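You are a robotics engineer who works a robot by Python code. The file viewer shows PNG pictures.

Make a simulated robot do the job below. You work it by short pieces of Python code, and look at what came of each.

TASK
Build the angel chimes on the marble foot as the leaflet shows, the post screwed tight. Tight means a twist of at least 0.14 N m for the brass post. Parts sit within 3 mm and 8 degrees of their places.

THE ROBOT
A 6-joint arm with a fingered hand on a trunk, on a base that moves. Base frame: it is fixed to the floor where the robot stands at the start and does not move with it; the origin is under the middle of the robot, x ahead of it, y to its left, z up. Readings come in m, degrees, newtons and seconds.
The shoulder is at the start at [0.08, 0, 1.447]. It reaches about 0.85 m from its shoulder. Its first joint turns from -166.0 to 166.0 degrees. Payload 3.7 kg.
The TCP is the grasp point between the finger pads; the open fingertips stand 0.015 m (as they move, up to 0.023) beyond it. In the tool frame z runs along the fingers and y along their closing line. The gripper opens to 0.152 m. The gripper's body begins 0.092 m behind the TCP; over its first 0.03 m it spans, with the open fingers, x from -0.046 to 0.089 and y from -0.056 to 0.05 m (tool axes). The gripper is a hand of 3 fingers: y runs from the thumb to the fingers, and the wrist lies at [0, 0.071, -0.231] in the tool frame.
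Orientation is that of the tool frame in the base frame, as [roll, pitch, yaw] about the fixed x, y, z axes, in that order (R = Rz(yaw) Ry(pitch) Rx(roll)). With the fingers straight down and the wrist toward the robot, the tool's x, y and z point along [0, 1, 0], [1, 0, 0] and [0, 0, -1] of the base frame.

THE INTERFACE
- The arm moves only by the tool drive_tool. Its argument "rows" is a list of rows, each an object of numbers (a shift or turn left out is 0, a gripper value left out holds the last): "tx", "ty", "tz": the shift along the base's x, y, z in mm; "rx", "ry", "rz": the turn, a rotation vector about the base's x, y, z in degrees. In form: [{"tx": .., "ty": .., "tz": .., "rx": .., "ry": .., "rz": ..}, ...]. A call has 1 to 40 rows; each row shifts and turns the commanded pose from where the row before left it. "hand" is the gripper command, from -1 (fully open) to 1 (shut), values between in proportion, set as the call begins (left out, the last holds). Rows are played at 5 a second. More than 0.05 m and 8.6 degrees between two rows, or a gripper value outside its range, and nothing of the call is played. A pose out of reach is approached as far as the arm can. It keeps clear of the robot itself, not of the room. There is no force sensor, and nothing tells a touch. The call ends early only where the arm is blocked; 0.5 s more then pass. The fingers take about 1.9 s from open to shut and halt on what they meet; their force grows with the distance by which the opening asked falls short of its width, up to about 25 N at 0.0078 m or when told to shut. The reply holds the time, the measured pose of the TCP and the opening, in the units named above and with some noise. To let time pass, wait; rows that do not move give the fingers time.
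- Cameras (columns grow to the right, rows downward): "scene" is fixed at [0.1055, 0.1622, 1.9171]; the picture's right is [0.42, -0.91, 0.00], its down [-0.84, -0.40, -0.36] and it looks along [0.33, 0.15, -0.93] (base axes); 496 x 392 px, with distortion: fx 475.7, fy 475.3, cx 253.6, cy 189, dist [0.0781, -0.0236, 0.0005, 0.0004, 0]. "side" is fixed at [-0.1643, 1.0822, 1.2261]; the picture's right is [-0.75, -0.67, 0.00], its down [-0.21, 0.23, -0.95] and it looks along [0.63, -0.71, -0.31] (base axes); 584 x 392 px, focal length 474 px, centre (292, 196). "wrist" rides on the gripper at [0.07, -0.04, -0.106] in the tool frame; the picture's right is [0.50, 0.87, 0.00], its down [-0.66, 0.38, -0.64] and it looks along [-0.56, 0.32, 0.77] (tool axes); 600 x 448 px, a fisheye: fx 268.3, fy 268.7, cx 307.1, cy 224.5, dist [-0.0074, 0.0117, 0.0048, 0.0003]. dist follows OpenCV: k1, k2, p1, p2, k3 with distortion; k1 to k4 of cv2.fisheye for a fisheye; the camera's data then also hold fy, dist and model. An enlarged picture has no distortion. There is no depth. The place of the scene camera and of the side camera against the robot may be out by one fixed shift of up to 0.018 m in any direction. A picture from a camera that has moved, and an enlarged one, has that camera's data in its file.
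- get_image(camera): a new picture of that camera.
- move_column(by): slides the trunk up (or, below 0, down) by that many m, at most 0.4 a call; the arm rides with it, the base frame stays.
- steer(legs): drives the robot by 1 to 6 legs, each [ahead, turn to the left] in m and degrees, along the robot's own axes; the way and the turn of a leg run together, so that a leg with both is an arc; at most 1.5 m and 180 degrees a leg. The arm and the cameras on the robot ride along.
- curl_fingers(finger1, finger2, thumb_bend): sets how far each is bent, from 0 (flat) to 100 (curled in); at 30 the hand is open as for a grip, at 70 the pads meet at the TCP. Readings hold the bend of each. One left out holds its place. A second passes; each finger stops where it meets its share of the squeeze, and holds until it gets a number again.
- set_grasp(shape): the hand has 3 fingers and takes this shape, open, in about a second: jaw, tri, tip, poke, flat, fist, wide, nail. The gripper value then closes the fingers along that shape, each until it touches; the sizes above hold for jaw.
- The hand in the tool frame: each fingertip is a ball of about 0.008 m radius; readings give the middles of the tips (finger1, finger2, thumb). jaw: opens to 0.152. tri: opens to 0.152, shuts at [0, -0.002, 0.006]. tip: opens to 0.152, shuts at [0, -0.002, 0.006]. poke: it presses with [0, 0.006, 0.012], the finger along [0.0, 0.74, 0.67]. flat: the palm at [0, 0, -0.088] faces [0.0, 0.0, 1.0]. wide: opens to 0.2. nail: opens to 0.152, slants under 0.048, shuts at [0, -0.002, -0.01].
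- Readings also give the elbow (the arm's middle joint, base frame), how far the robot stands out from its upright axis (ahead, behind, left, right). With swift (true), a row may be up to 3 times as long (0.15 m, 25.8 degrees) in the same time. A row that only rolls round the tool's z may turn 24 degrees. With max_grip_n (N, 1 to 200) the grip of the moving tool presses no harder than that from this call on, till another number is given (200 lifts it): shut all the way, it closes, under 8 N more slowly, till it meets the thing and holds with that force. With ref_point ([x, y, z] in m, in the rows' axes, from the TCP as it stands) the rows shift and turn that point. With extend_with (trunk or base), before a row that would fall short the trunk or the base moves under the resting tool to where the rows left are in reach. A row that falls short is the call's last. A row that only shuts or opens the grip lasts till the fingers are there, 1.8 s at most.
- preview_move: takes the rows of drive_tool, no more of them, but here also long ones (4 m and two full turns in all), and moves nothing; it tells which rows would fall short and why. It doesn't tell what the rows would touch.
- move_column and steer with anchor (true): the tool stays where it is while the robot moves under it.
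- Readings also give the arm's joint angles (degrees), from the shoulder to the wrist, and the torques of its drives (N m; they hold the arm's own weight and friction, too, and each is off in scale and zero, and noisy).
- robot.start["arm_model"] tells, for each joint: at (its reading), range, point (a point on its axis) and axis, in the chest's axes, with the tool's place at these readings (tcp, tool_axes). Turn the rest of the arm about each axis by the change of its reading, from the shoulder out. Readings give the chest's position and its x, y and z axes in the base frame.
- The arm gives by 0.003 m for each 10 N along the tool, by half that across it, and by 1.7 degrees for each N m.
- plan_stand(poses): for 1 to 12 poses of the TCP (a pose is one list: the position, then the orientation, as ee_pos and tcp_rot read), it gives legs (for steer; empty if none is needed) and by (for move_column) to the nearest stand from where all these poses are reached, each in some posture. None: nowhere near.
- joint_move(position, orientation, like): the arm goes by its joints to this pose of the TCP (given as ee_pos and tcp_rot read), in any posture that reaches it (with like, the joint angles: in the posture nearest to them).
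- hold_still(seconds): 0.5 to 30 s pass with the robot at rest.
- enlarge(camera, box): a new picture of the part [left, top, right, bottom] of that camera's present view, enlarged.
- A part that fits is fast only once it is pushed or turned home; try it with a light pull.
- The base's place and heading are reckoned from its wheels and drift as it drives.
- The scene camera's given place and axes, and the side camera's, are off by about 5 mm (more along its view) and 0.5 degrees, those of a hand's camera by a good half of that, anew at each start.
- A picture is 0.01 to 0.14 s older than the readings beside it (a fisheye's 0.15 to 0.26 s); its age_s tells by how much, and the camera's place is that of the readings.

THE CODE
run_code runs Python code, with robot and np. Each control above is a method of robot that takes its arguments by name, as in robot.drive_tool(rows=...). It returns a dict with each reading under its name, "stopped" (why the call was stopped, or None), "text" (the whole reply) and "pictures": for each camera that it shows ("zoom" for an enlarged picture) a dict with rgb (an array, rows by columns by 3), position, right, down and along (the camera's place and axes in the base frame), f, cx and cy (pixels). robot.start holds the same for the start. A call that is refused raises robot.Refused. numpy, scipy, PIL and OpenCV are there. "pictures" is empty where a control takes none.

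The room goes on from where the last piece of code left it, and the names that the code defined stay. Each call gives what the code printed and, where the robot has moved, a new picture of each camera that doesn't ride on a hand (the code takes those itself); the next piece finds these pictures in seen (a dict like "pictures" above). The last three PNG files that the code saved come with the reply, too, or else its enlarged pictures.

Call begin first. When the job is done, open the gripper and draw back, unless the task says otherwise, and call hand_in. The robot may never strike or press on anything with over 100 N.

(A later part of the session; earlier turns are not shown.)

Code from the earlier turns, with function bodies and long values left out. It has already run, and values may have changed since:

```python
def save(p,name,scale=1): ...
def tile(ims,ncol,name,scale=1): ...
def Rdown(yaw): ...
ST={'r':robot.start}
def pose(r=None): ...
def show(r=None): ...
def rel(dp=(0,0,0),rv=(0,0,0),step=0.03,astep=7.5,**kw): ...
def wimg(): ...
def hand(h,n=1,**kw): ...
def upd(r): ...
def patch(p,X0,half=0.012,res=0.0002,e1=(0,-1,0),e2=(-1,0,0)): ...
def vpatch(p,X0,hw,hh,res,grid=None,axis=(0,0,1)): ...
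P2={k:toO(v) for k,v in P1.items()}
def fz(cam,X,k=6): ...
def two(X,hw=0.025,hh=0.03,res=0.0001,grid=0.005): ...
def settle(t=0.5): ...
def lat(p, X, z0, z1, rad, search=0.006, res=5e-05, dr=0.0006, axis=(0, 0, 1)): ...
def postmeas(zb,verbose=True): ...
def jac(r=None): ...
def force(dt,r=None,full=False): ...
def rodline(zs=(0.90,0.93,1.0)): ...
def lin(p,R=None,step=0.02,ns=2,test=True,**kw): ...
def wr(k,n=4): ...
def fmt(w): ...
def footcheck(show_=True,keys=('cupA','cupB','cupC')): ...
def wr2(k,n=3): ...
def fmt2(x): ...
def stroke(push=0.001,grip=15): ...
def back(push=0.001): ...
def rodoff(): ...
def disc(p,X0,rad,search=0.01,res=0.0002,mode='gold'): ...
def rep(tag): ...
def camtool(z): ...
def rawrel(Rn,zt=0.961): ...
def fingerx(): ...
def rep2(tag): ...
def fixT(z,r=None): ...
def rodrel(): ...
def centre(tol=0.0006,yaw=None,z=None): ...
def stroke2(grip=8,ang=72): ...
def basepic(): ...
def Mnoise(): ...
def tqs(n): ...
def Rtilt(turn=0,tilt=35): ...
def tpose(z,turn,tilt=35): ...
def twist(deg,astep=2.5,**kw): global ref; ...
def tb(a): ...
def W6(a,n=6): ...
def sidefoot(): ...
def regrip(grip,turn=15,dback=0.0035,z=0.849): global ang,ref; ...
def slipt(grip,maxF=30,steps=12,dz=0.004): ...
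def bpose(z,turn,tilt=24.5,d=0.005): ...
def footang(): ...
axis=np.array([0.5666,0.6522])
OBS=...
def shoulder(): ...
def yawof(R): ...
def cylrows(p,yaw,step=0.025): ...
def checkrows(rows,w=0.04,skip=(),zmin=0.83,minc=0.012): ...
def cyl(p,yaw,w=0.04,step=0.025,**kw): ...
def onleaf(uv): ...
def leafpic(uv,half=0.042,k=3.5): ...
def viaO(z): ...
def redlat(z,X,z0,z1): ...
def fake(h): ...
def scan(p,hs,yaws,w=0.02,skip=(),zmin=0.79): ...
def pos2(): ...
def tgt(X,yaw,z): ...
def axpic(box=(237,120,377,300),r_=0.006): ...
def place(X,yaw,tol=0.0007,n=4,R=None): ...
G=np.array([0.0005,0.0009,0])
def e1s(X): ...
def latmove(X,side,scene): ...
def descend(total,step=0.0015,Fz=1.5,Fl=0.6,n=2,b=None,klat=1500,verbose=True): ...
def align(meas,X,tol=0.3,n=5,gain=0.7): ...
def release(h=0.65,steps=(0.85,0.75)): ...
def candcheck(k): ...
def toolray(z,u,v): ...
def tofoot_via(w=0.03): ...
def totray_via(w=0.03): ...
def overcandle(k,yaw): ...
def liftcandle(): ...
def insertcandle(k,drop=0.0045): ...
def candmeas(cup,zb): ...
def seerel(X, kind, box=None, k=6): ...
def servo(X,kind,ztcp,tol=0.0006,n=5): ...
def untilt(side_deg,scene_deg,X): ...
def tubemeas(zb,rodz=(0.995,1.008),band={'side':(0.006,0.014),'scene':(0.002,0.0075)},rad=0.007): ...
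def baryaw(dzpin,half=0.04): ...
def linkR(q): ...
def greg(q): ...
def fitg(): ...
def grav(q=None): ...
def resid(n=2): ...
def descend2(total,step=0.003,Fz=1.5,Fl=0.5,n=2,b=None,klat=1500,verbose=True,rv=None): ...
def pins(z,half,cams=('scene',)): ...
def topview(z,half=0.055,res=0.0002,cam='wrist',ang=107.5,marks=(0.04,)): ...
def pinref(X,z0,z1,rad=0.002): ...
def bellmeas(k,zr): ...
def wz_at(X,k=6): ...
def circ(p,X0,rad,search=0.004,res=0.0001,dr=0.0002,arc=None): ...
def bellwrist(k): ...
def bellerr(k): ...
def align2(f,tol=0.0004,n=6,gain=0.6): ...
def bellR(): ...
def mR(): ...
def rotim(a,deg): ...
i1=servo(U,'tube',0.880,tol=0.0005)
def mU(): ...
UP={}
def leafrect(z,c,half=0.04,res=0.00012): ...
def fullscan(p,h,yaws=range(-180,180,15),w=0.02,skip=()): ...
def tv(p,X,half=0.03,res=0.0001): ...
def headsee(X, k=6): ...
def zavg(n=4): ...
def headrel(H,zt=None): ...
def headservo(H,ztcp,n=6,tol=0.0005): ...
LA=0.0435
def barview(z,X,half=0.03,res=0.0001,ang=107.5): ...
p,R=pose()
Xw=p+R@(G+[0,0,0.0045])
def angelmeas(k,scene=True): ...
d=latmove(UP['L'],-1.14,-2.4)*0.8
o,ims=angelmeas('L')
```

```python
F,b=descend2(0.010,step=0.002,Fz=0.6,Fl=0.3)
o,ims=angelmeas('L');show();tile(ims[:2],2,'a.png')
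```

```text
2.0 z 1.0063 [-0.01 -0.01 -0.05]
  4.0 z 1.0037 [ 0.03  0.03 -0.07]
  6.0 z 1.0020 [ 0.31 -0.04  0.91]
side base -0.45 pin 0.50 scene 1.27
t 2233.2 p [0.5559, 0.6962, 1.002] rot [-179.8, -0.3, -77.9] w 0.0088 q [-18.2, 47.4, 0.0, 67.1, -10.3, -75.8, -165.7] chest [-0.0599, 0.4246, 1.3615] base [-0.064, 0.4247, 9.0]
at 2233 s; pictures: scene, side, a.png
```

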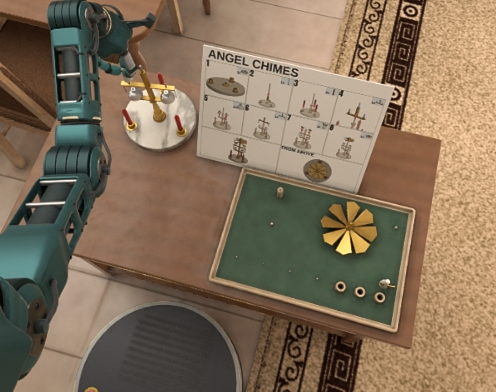

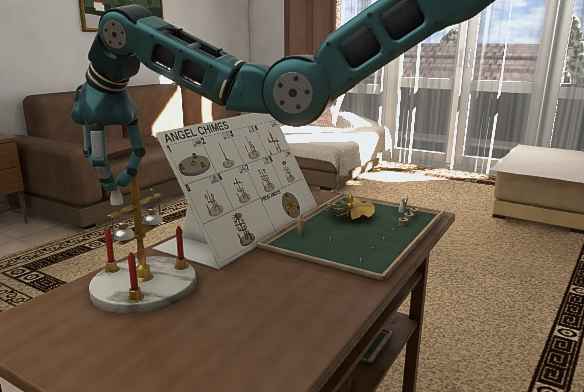

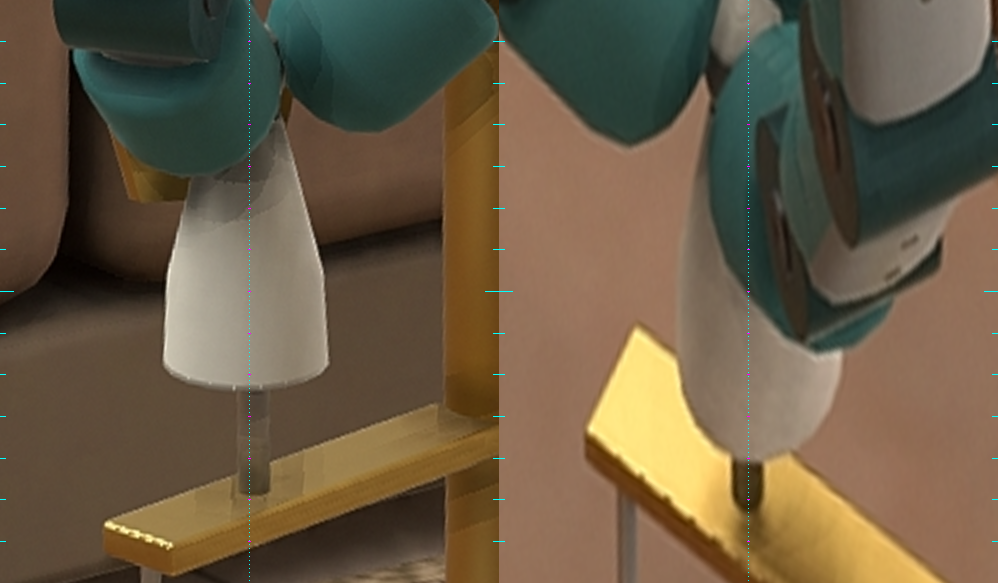

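```python
rel([0,0,0.003]);settle(0.7);print(force(resid(3)-b))
o,ims=angelmeas('L');show()
P_,ims2,o2=pinref(UP['L'],0.9465,0.950);print(P_,o2)
p,R=pose();Xw=p+R@(G+[0,0,0.0045])
tile(ims[:2]+[barview(wz_at(Xw,4),Xw)],3,'a.png')
```

```text
[-0.0002  0.0073  0.0314]
side base 0.05 pin 0.60 scene 0.41
t 2236.2 p [0.556, 0.6946, 1.0044] rot [-179.9, -0.3, -77.9] w 0.0078 q [-18.2, 47.5, 0.0, 67.6, -10.3, -76.3, -165.9] chest [-0.0597, 0.4248, 1.3615] base [-0.064, 0.4247, 9.0]
[0.5534 0.6931 0.96  ] [ 0.55 -0.15]
at 2236 s; pictures: scene, side, a.png
```

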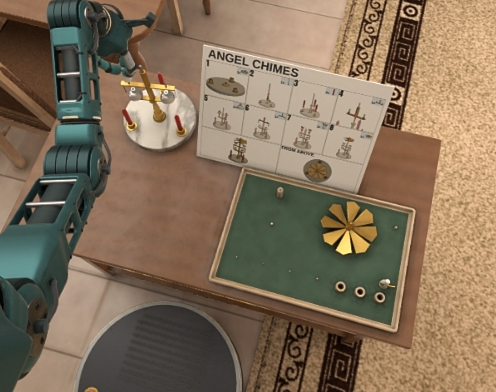

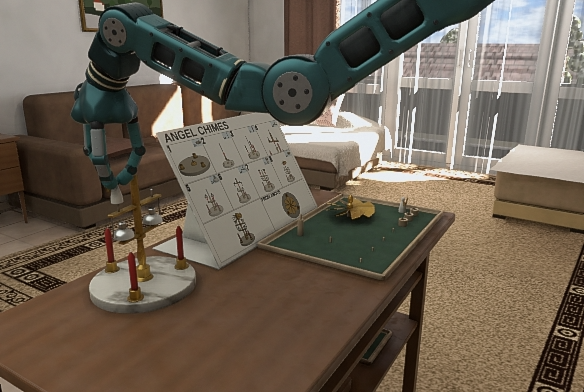

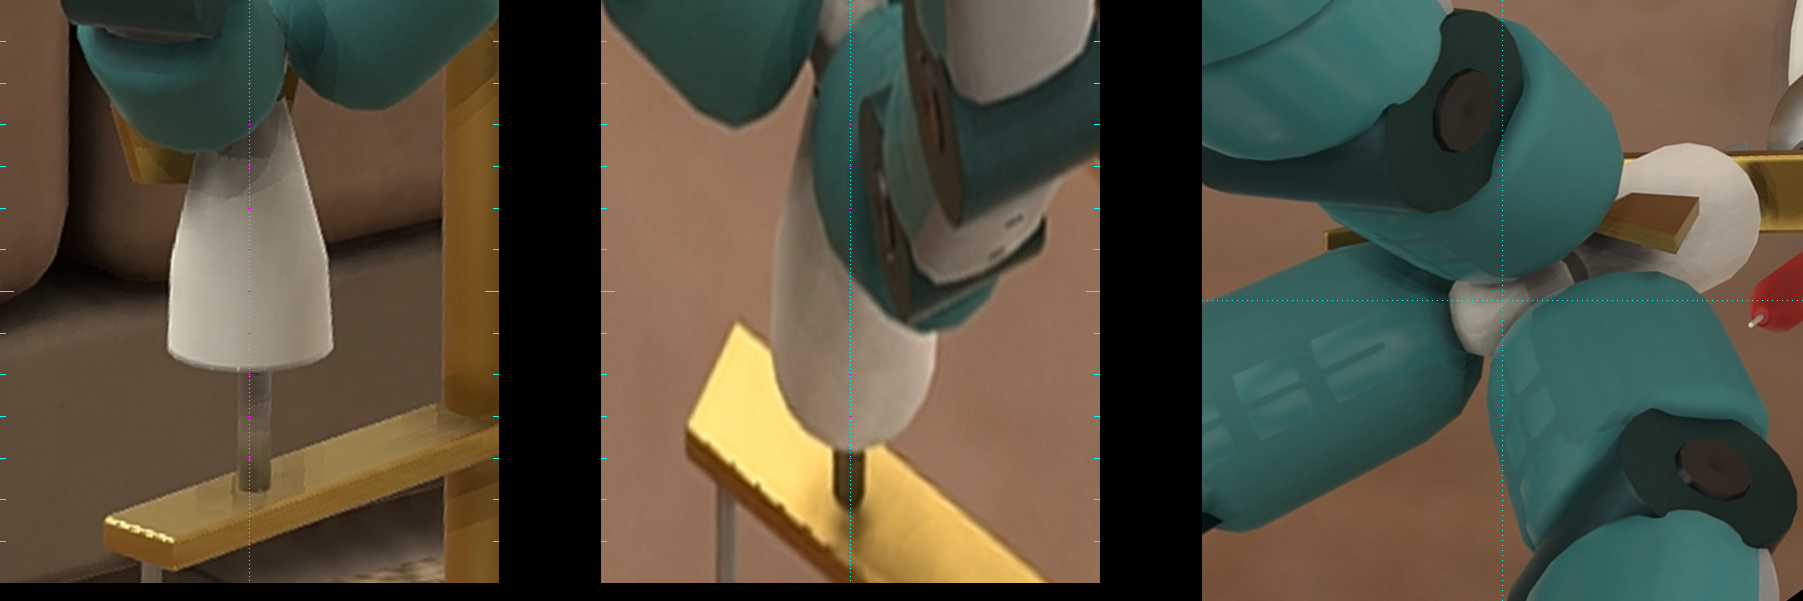

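```python
UP['L']=P_.copy()
def creep(meas,X,ztarget,b,tol=0.4,n=14,dz=0.001,Fmax=0.45):
    for it in range(n):
        o,ims=meas();F=force(resid(2)-b);z=pose()[0][2];print('   z %.4f'%z,F.round(2))
        if F[2]>Fmax or z<ztarget:break
        d=latmove(X,-o[0],-o[1]);e=np.linalg.norm(d)*1000
        if e>tol:rel([d[0]*0.6,d[1]*0.6,0 if e>2*tol else -dz*0.4])
        else:rel([0,0,-dz])
        settle(0.5)
    return o,ims,F
o,ims,F=creep(lambda:angelmeas('L'),UP['L'],0.9985,b)
show();tile(ims[:2],2,'a.png')
```

```text
side base -0.45 pin 0.05 scene 0.60
   z 1.0044 [-0.01  0.02  0.01]
side base 0.85 pin 0.05 scene 1.02
   z 1.0047 [ 0.02  0.04 -0.07]
side base 0.20 pin 0.05 scene 0.02
   z 1.0043 [ 0.04  0.01 -0.09]
side base 0.15 pin 0.05 scene 0.02
   z 1.0043 [-0.01  0.01  0.01]
side base 0.00 pin 0.05 scene 0.04
   z 1.0018 [ 0.03  0.01 -0.09]
side base -1.00 pin -0.45 scene -0.04
   z 1.0014 [ 0.01 -0.25  0.16]
side base -1.00 pin -0.55 scene 0.27
   z 0.9999 [ 0.03 -0.02 -0.12]
side base -0.55 pin -0.50 scene -0.05
   z 1.0006 [ 0.06  0.06 -0.07]
side base -0.25 pin -0.50 scene 0.13
   z 0.9987 [ 0.08  0.05 -0.12]
side base -0.35 pin -0.50 scene 0.06
   z 0.9985 [ 0.12  0.06 -0.2 ]
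side base -0.50 pin -0.45 scene -0.11
   z 0.9970 [ 0.08 -0.01 -0.09]
t 2257.0 p [0.5555, 0.6949, 0.997] rot [-179.9, -0.3, -77.9] w 0.0079 q [-18.3, 46.9, 0.0, 67.0, -10.4, -75.2, -165.6] chest [-0.0597, 0.4248, 1.3615] base [-0.064, 0.4247, 9.0]
at 2257 s; pictures: scene, side, a.png
```

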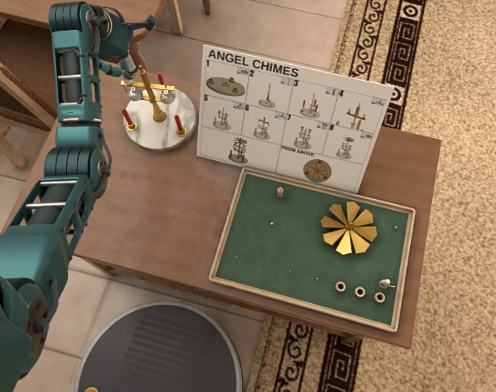

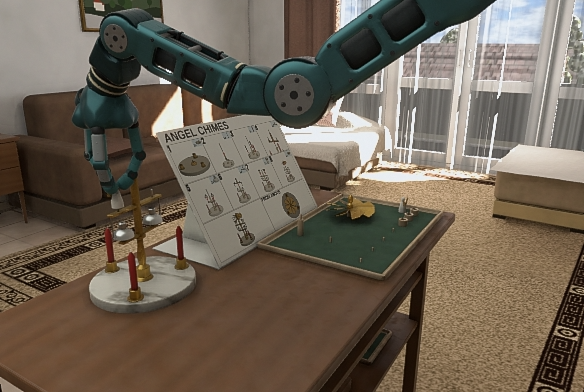

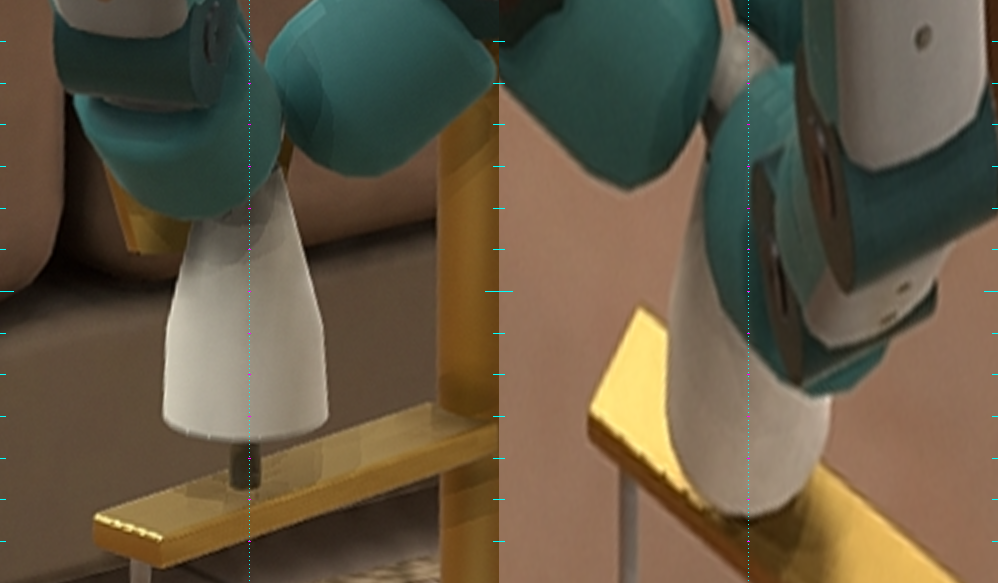

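```python
F,b=descend2(0.011,step=0.0015,Fz=0.45,Fl=0.25,b=b)
show();X=np.r_[UP['L'][:2],0.965]
p,R=pose();Xw=p+R@(G+[0,0,0.0045])
tile(two(X,0.03,0.035,0.00012)+[barview(wz_at(Xw,4),Xw)],3,'a.png')
save(topview(0.9445,cam='scene',half=0.075,marks=(0.044,0.065)),'t.png')
```

```text
1.5 z 0.9951 [ 0.08  0.05 -0.11]
  3.0 z 0.9940 [ 0.    0.01 -0.03]
  4.5 z 0.9929 [ 0.16  0.03 -0.18]
  6.0 z 0.9905 [ 0.01 -0.03 -0.03]
  7.5 z 0.9890 [ 0.06  0.07 -0.15]
  9.0 z 0.9890 [ 0.13 -0.22  0.52]
t 2270.4 p [0.5552, 0.6946, 0.989] rot [-179.8, -0.3, -77.9] w 0.0073 q [-18.3, 46.4, 0.0, 66.2, -10.5, -73.9, -165.3] chest [-0.0599, 0.4246, 1.3615] base [-0.064, 0.4247, 9.0]
at 2270 s; pictures: scene, side, a.png, t.png
```

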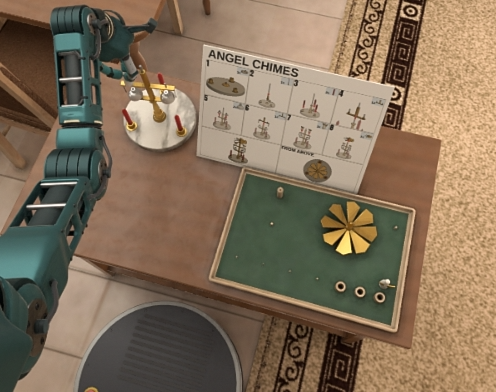

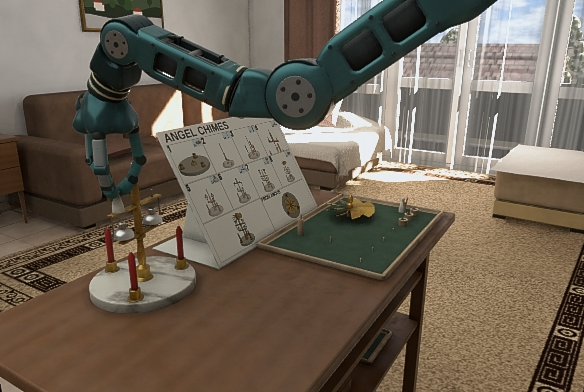

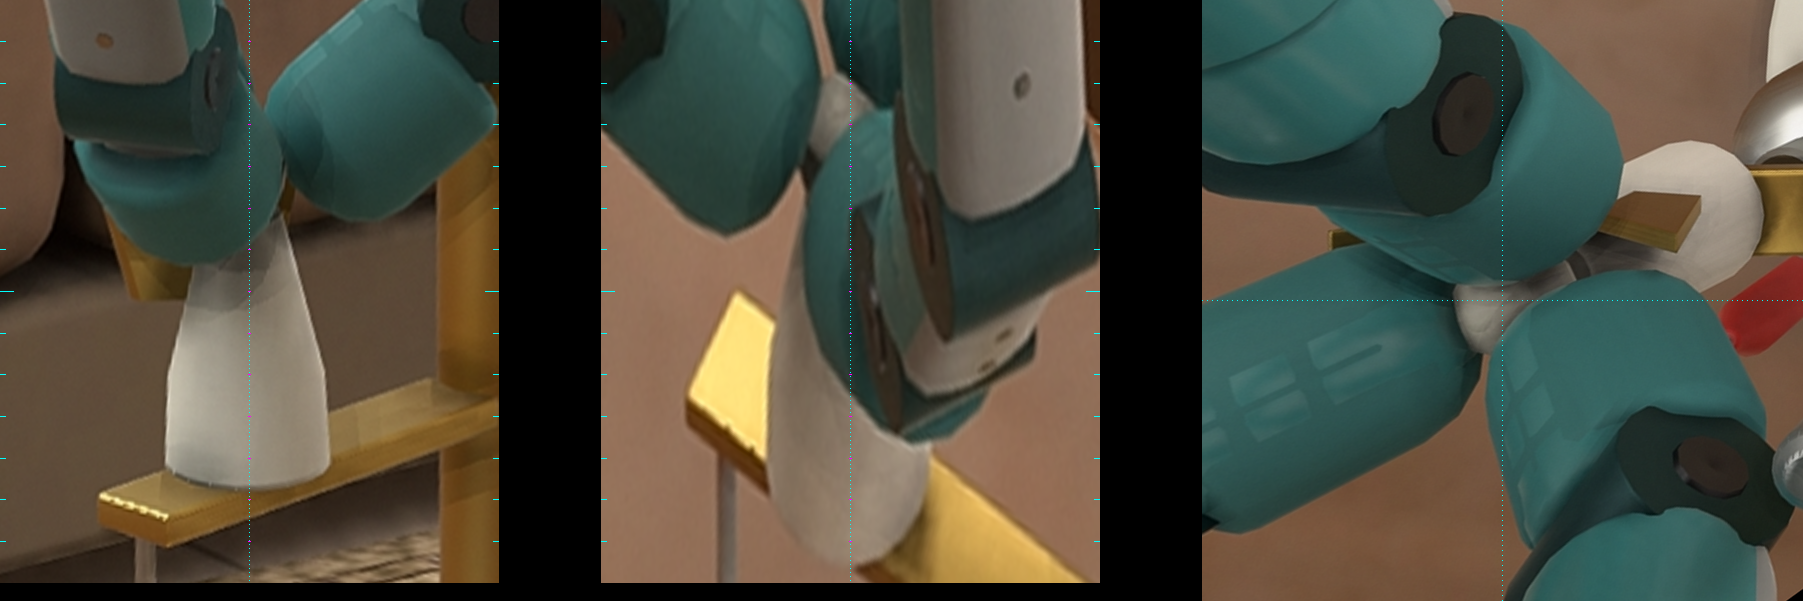

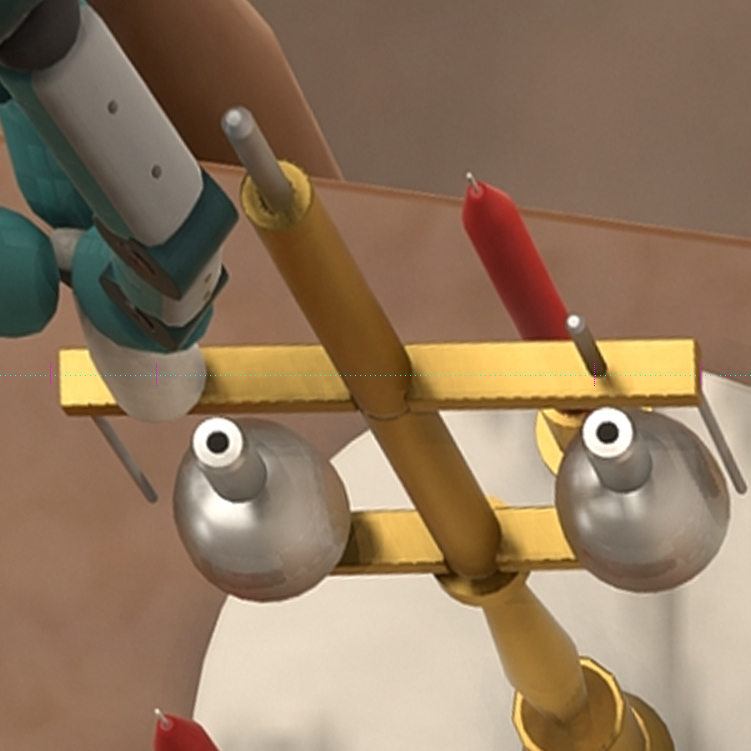

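```python
release(0.70,steps=(0.88,0.8));show();print(force(resid(3)-b))
rel([0,0,0.025],step=0.004);settle()
p,R=pose();lin([p[0]-0.005,p[1]+0.005,1.065],step=0.012)
OBS['angL']=(np.r_[UP['L'][:2],0.95],np.r_[UP['L'][:2],0.972],0.019)
print(cyl([0.48,0.66,1.06],-90,w=0.023))
print(cyl([0.45,0.45,1.02],-120,w=0.023))
print(cyl([0.43,0.25,0.97],-145,w=0.023))
X=np.r_[axis,0.95]
save(vpatch(fz('side',X,4.5),X,0.075,0.08,0.0002,0.01)[0],'a.png')
save(topview(0.983,cam='scene',half=0.075,marks=(0.044,0.065)),'t.png')
```

```text
t 2273.7 p [0.5553, 0.6947, 0.9886] rot [-179.9, -0.3, -77.9] w 0.0241 q [-18.3, 46.4, 0.0, 66.2, -10.5, -73.9, -165.3] chest [-0.0597, 0.4248, 1.3615] base [-0.064, 0.4247, 9.0]
[0.0567 0.0365 0.0338]
(np.float64(0.03895272201376368), 'post')
(np.float64(0.05472145962206501), 'post')
(np.float64(0.12098098630356915), 'stand')
at 2288 s; pictures: scene, side, a.png, t.png
```

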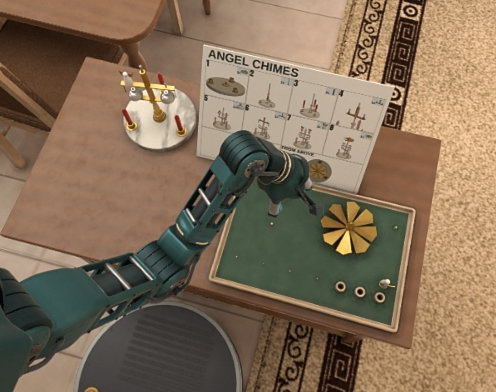

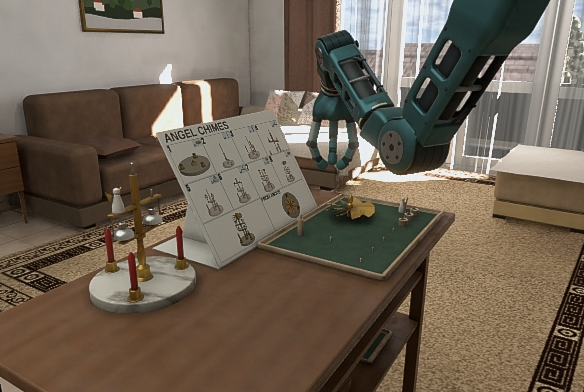

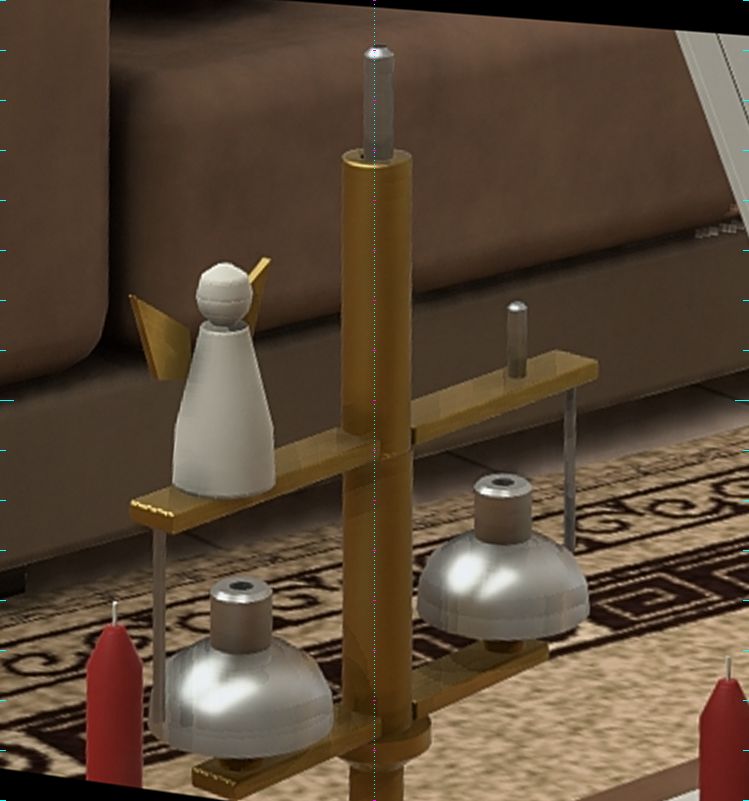

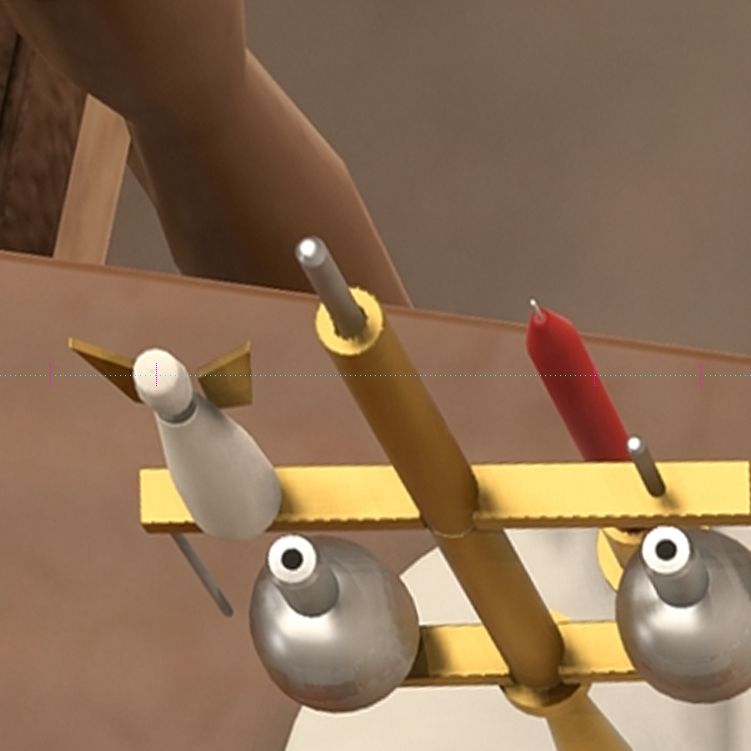

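```python
A2=P2['angel2'];H2=np.r_[A2[:2],0.8222]
OBS['fan']=(np.array([0.4867,0.0896,0.7751]),np.array([0.4867,0.0896,0.7851]),0.07)
print(cyl([0.42,0.08,0.95],-160,w=0.025))
upd(robot.move_column(by=-0.09,anchor=True));settle();show()
hand(0.68,3)
print(cyl(tgt(H2,-152,0.88),-152,w=0.025,zmin=0.81))
Xd,ry,im0=headsee(H2);print(Xd)
H2[:2]=Xd[:2]
lin(tgt(H2,-152,0.852),Rdown(-152),step=0.01);show()
Xd,ry,im=headsee(H2);print(Xd)
X=np.r_[H2[:2],0.8245]
tile([im0,im,tv(wz_at(X,6),X)],3,'a.png');save(wimg(),'w.png')
```

```text
(np.float64(0.08493214555598769), 'fan')
t 2293.9 p [0.4175, 0.0813, 0.9508] rot [179.9, -0.5, -160.3] w 0.0241 q [46.7, 41.8, 0.0, 88.5, -20.7, -95.0, -155.8] chest [-0.0605, 0.4248, 1.2694] base [-0.064, 0.4247, 9.0]
(np.float64(0.04997095371114002), 'z')
[ 0.4015 -0.0321  0.8222]
t 2298.9 p [0.4003, -0.0306, 0.8523] rot [179.9, -0.2, -151.6] w 0.0255 q [58.4, 47.2, 0.0, 54.8, -9.1, -63.2, -166.4] chest [-0.0605, 0.4248, 1.2694] base [-0.064, 0.4247, 9.0]
[ 0.3991 -0.0322  0.8222]
at 2299 s; pictures: scene, side, a.png, w.png
```

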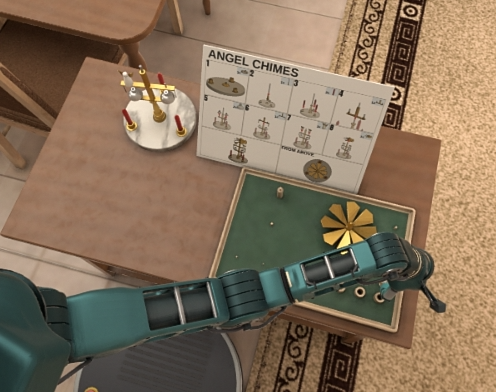

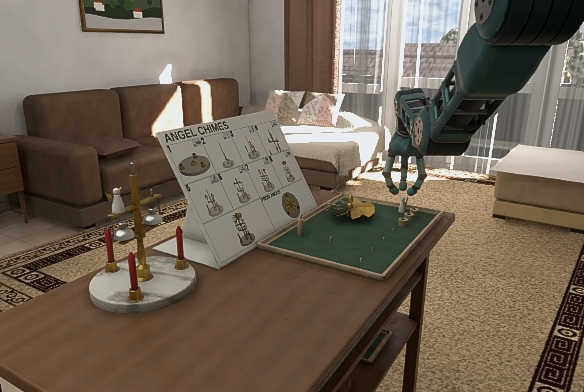

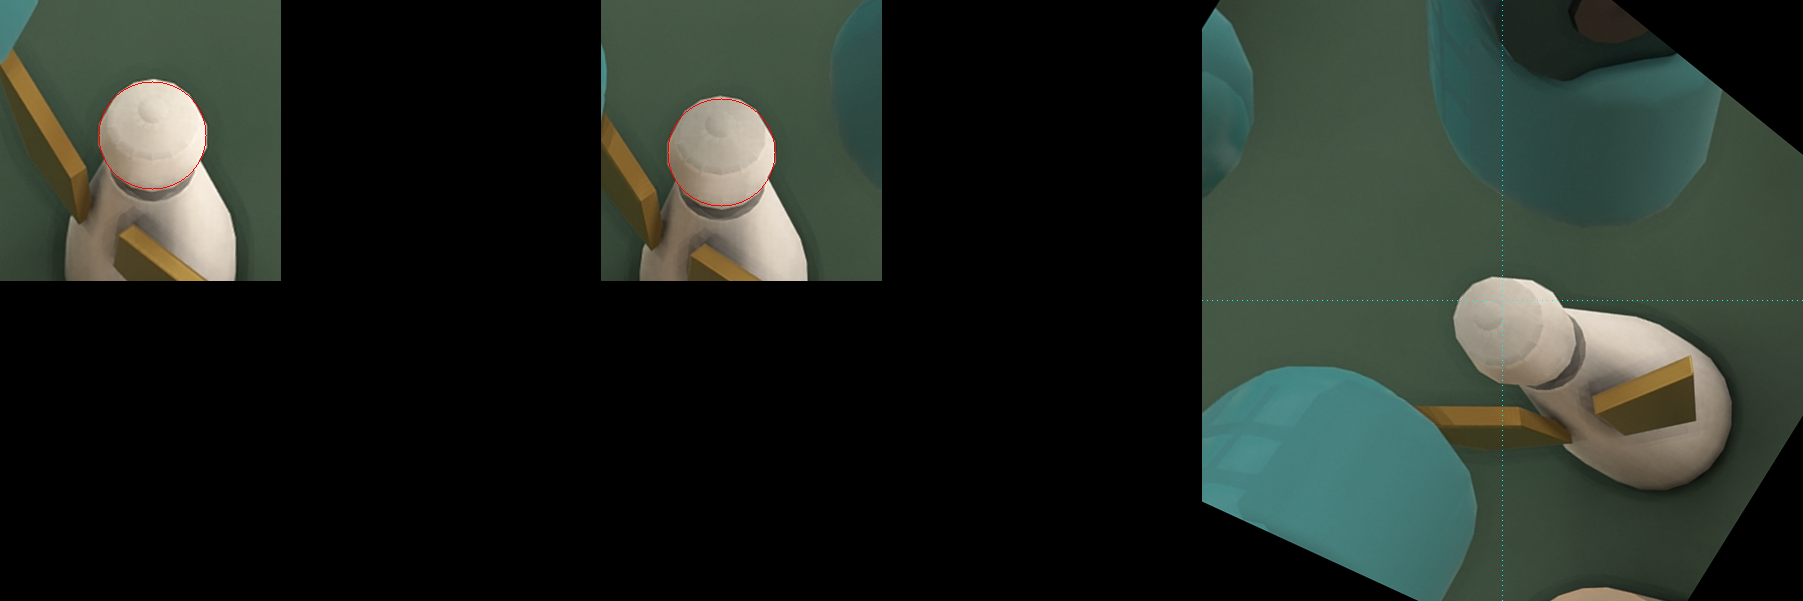

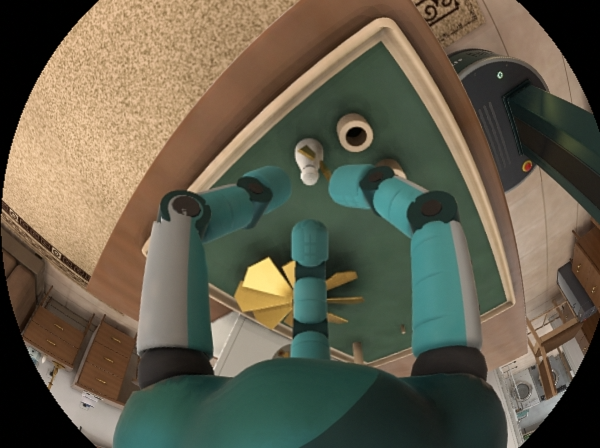

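```python
H2[:2]=[0.400,-0.0322]
e,im=headrel(H2);print(e)
p,R=pose();rel([e[0]*0.7,e[1]*0.7,0.834-p[2]],[0,0,2],step=0.005);settle(0.6)
im=headservo(H2,0.8290);show()
X=np.r_[H2[:2],0.815]
tile([vpatch(fz('side',X),X,0.035,0.035,0.0001,0.005)[0],wz_at(H2,3)],2,'a.png')
```

```text
[-0.0004 -0.0021]
  head [ 0.35 -0.85] dz -4.20
  head [-0.6  -0.88] dz -2.57
  head [ 0.18 -0.58] dz 0.50
  head [ 0.18 -0.58] dz 0.50
  head [0.37 0.01] dz -1.50
  head [-1.28 -1.01] dz -0.13
t 2316.1 p [0.4026, -0.0322, 0.8291] rot [179.7, -0.2, -149.5] w 0.0255 q [58.8, 47.3, 0.0, 49.6, -7.7, -57.9, -168.3] chest [-0.0605, 0.4248, 1.2694] base [-0.064, 0.4247, 9.0]
at 2316 s; pictures: scene, side, a.png
```

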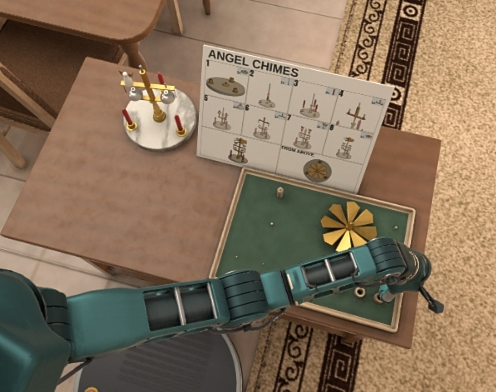

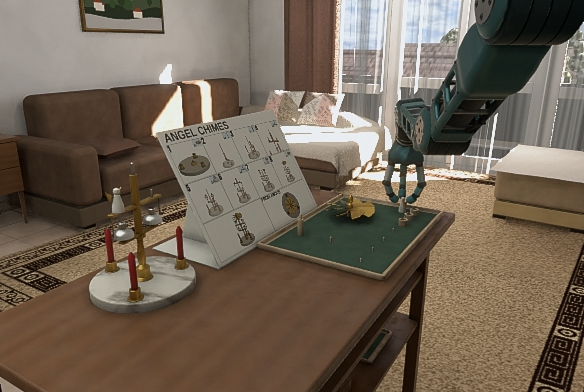

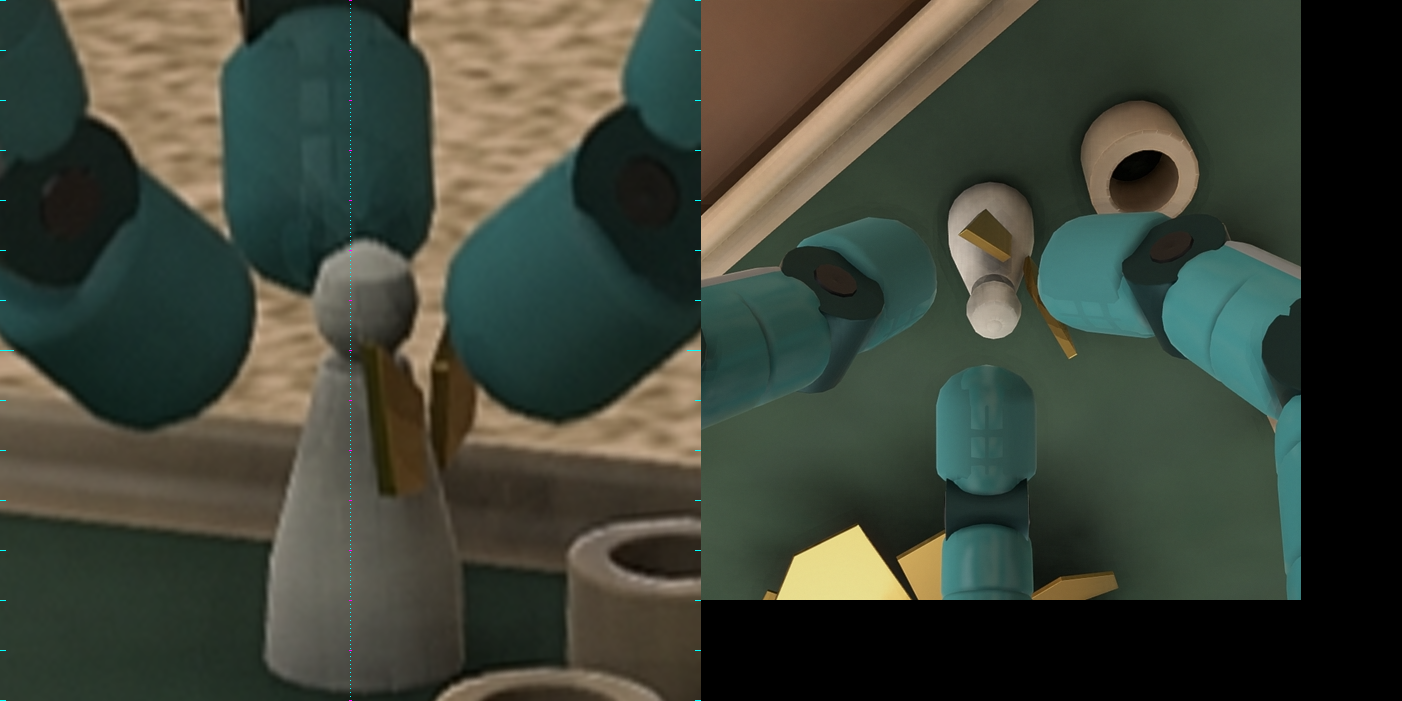

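```python
for it in range(3):
    im=headservo(H2,0.8288,n=4,tol=0.0006)
    zt=zavg(3)[2];e,im=headrel(H2,zt)
    if np.linalg.norm(e)<0.0007 and -0.0008<zt-0.8288<0.0008:break
print(e,zt)
assert np.linalg.norm(e)<0.0009 and abs(zt-0.8288)<0.001
b=resid(4)
hand(1,12,max_grip_n=5);settle();show();print(force(resid(3)-b))
rel([0,0,0.006],step=0.003);settle()
X=np.r_[H2[:2],0.818]
tile([vpatch(fz('side',X),X,0.035,0.035,0.0001,0.005)[0],wz_at(H2+[0,0,0.006],4)],2,'a.png')
```

```text
head [-1.16 -1.2 ] dz -0.30
  head [-0.35 -0.2 ] dz 1.07
  head [-0.64 -0.33] dz 1.10
  head [1.53 1.43] dz -0.60
  head [1.53 1.43] dz -0.60
  head [0.44 0.65] dz 0.13
  head [-0.13  0.2 ] dz -1.50
  head [-0.32 -0.01] dz 0.17
[-0.0003 -0.    ] 0.8286333333333333
t 2342.8 p [0.4009, -0.0342, 0.8286] rot [179.7, -0.2, -149.5] w 0.0095 q [58.9, 47.4, 0.0, 49.4, -7.6, -57.7, -168.4] chest [-0.0605, 0.4248, 1.2694] base [-0.064, 0.4247, 9.0]
[0.0065 0.064  0.0215]
at 2346 s; pictures: scene, side, a.png
```

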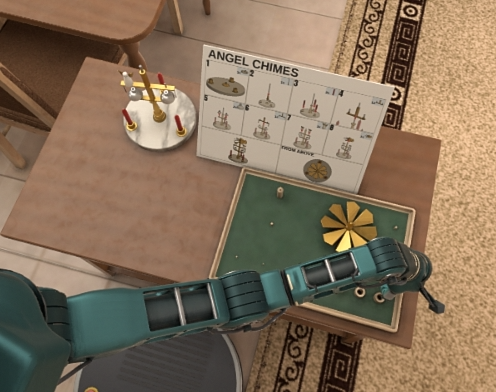

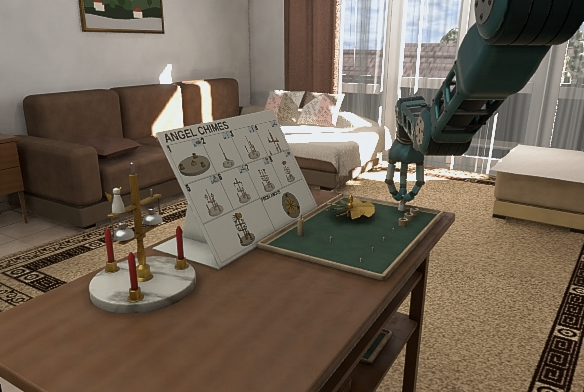

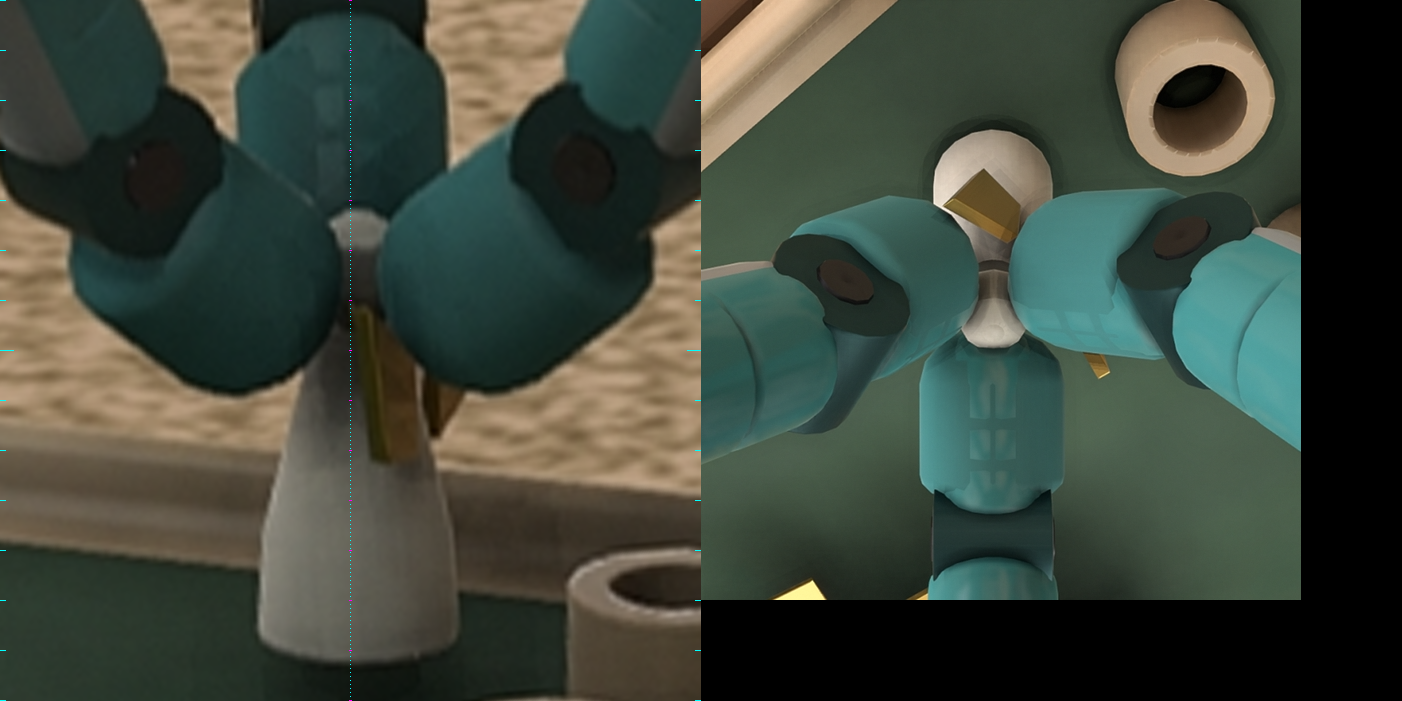

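```python
p,R=pose();lin([p[0],p[1],0.905],step=0.012)
print(cyl([0.39,0.13,0.91],-160,w=0.012))
upd(robot.move_column(by=0.10,anchor=True));settle();show()
SP=np.array([0.358,0.303])
print(cyl(tgt(SP,-165,0.89),-165,w=0.012,zmin=0.81))
upd(robot.move_column(by=1.479-ST['r']['chest position'][2],anchor=True));settle();show()
print(cyl(tgt(SP,-236,0.85),-236,w=0.012,zmin=0.80));show()
p,R=pose();X=np.r_[SP,0.82]
tile([vpatch(fz('side',X),X,0.035,0.04,0.0001,0.005)[0],wz_at(p+R@[0,0,0.007],3)],2,'a.png')
```

```text
(np.float64(0.056197915003264765), 'z')
t 2354.1 p [0.3898, 0.1312, 0.914] rot [-179.7, 0.2, -160.3] w 0.0087 q [43.9, 23.4, 0.0, 90.5, -22.3, -80.0, -147.3] chest [-0.0616, 0.4252, 1.3694] base [-0.064, 0.4247, 9.0]
(np.float64(0.06023644022667829), 'z')
t 2360.2 p [0.3578, 0.3024, 0.891] rot [179.9, -0.2, -164.9] w 0.0088 q [21.1, 5.0, 0.0, 88.7, -36.2, -76.2, -113.7] chest [-0.0605, 0.4266, 1.4762] base [-0.064, 0.4247, 9.0]
(np.float64(0.0299276387212023), 'z')
t 2364.0 p [0.3561, 0.3027, 0.8508] rot [180.0, 0.1, 123.9] w 0.0087 q [22.8, 22.2, 0.0, 54.9, -29.4, -104.5, -48.0] chest [-0.0605, 0.4266, 1.4762] base [-0.064, 0.4247, 9.0]
at 2364 s; pictures: scene, side, a.png
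```

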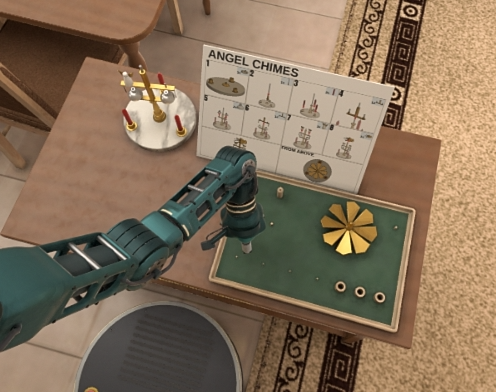

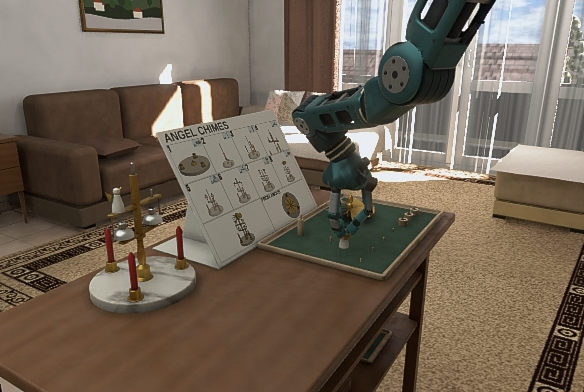

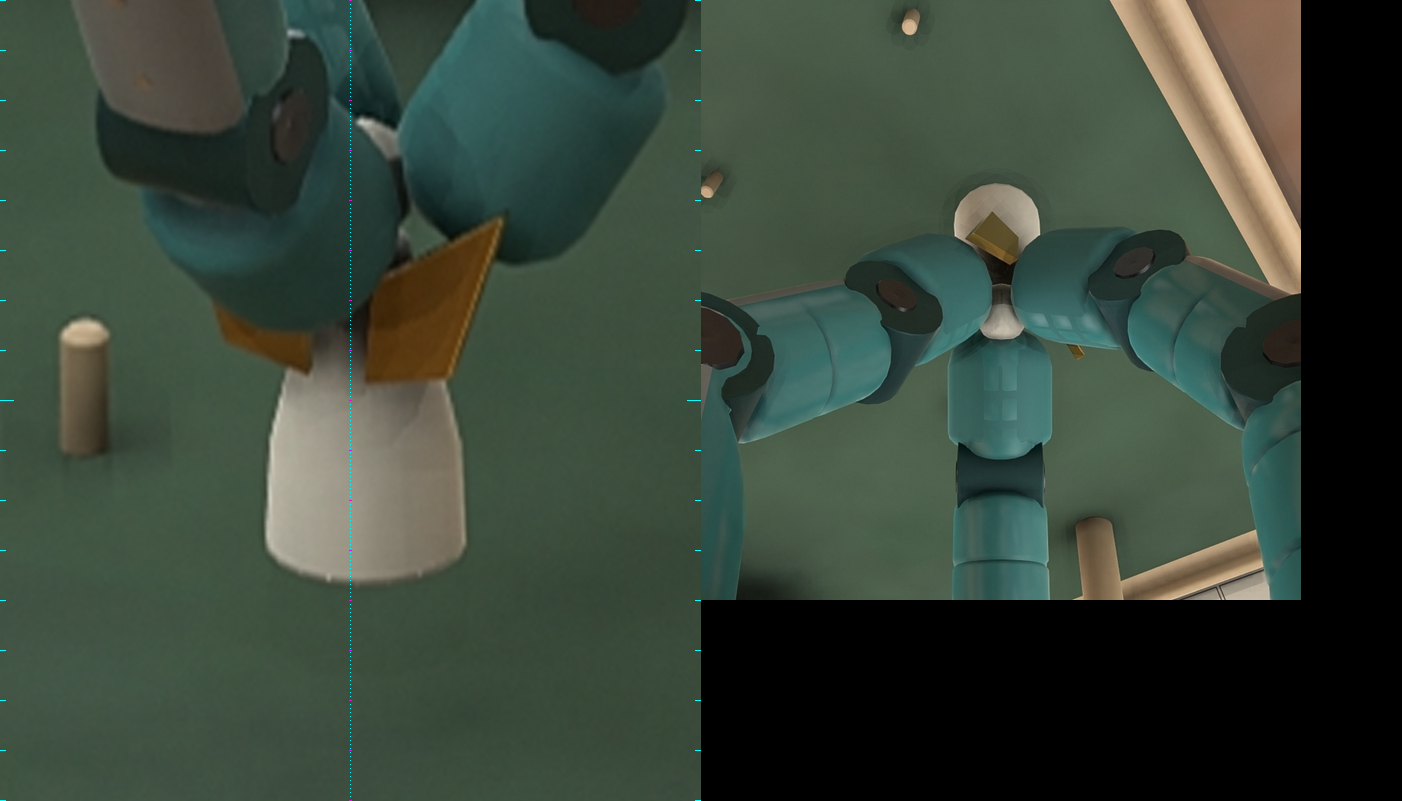

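```python
p,R=pose();rel([0,0,0.8345-p[2]],step=0.005);settle(0.7);print(zavg(2))
F,b=descend2(0.008,step=0.001,Fz=0.25,Fl=1.0)
print(zavg(2))
release(0.68,steps=(0.88,0.8,0.74));show()
H3=np.r_[(pose()[0]+pose()[1]@G)[:2],0.8222]
Xd,ry,im=headsee(H3);print(Xd);H3[:2]=Xd[:2]
p,R=pose();rel([0,0,0.852-p[2]],step=0.005);settle(0.6)
X=np.r_[H3[:2],0.8245];Xs=np.r_[H3[:2],0.81]
tile([vpatch(fz('side',Xs),Xs,0.03,0.03,0.0001,0.005)[0],tv(wz_at(X,6),X)],2,'a.png')
```

```text
[0.3566 0.3036 0.8347]
  1.0 z 0.8345 [-0.    0.04  0.1 ]
  2.0 z 0.8326 [-0.02  0.07  0.18]
  3.0 z 0.8300 [-0.03 -0.05  0.01]
  4.0 z 0.8307 [-0.01  0.03  0.09]
  5.0 z 0.8299 [-0.03  0.05  0.16]
  6.0 z 0.8292 [-0.54 -0.16  1.75]
[0.3576 0.302  0.8292]
t 2387.7 p [0.3566, 0.3028, 0.8287] rot [180.0, 0.0, 124.0] w 0.0256 q [22.8, 24.8, 0.0, 45.3, -28.7, -98.4, -44.5] chest [-0.0605, 0.4266, 1.4762] base [-0.064, 0.4247, 9.0]
[0.3577 0.3028 0.8222]
at 2390 s; pictures: scene, side, a.png
```

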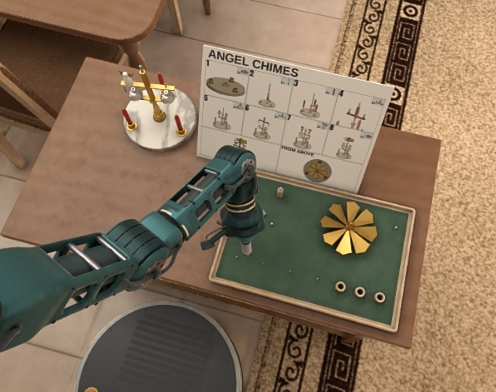

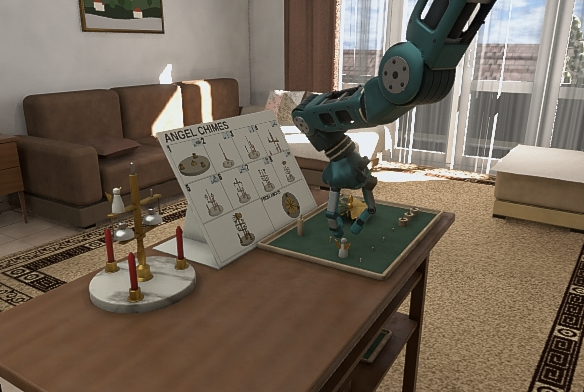

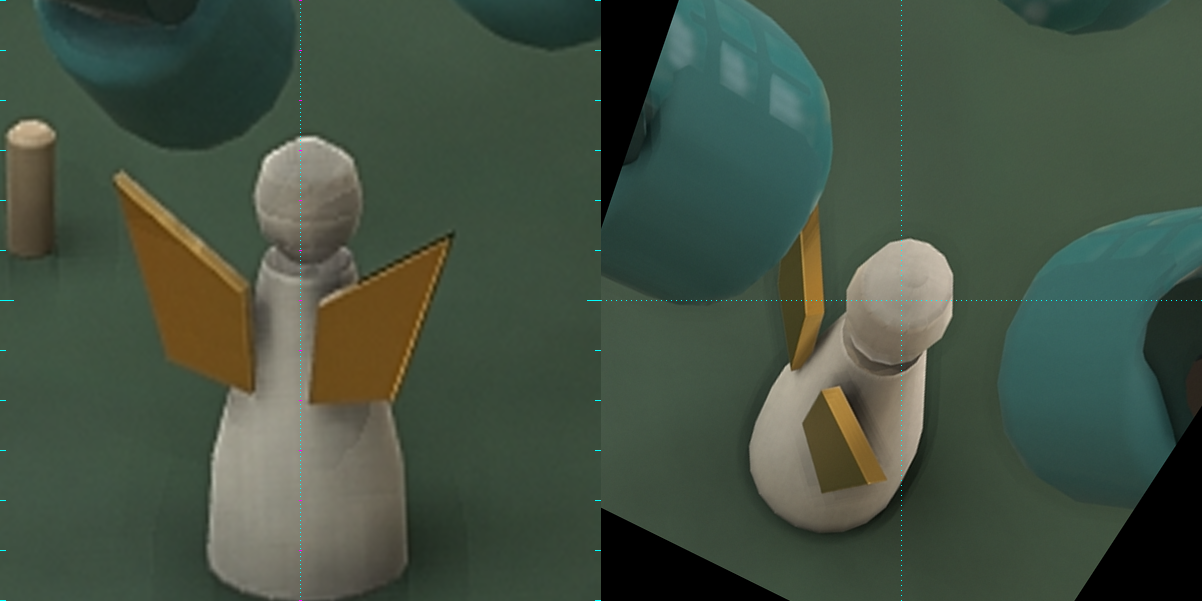

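```python
print(cyl(tgt(H3,72,0.851),72,w=0.025,zmin=0.828,minc=0.002));show()
X=np.r_[H3[:2],0.8245];i1=tv(wz_at(X,6),X);print(headsee(H3)[0])
print(cyl(tgt(H3,21,0.851),21,w=0.025,zmin=0.828,minc=0.002));show()
i2=tv(wz_at(X,6),X);print(headsee(H3)[0])
tile([i1,i2],2,'a.png')
```

```text
Traceback (most recent call last):
  File "code163", line 1, in <module>
    print(cyl(tgt(H3,72,0.851),72,w=0.025,zmin=0.828,minc=0.002));show()
          ~~~^^^^^^^^^^^^^^^^^^^^^^^^^^^^^^^^^^^^^^^^^^^^^^^^^^^
  File "code73", line 28, in cyl
    rows=cylrows(p,yaw,step);c=checkrows(rows,w,**kw);play(rows+[{}]*2);settle(0.7);return c
                               ~~~~~~~~~^^^^^^^^^^^^^
  File "code73", line 25, in checkrows
    if c[0]<minc:raise Exception('clearance %s'%(c,))
                 ^^^^^^^^^^^^^^^^^^^^^^^^^^^^^^^^^^^^
Exception: clearance (np.float64(0.0019122636438817509), 'z')
at 2390 s; pictures: none, as the robot has not moved
```

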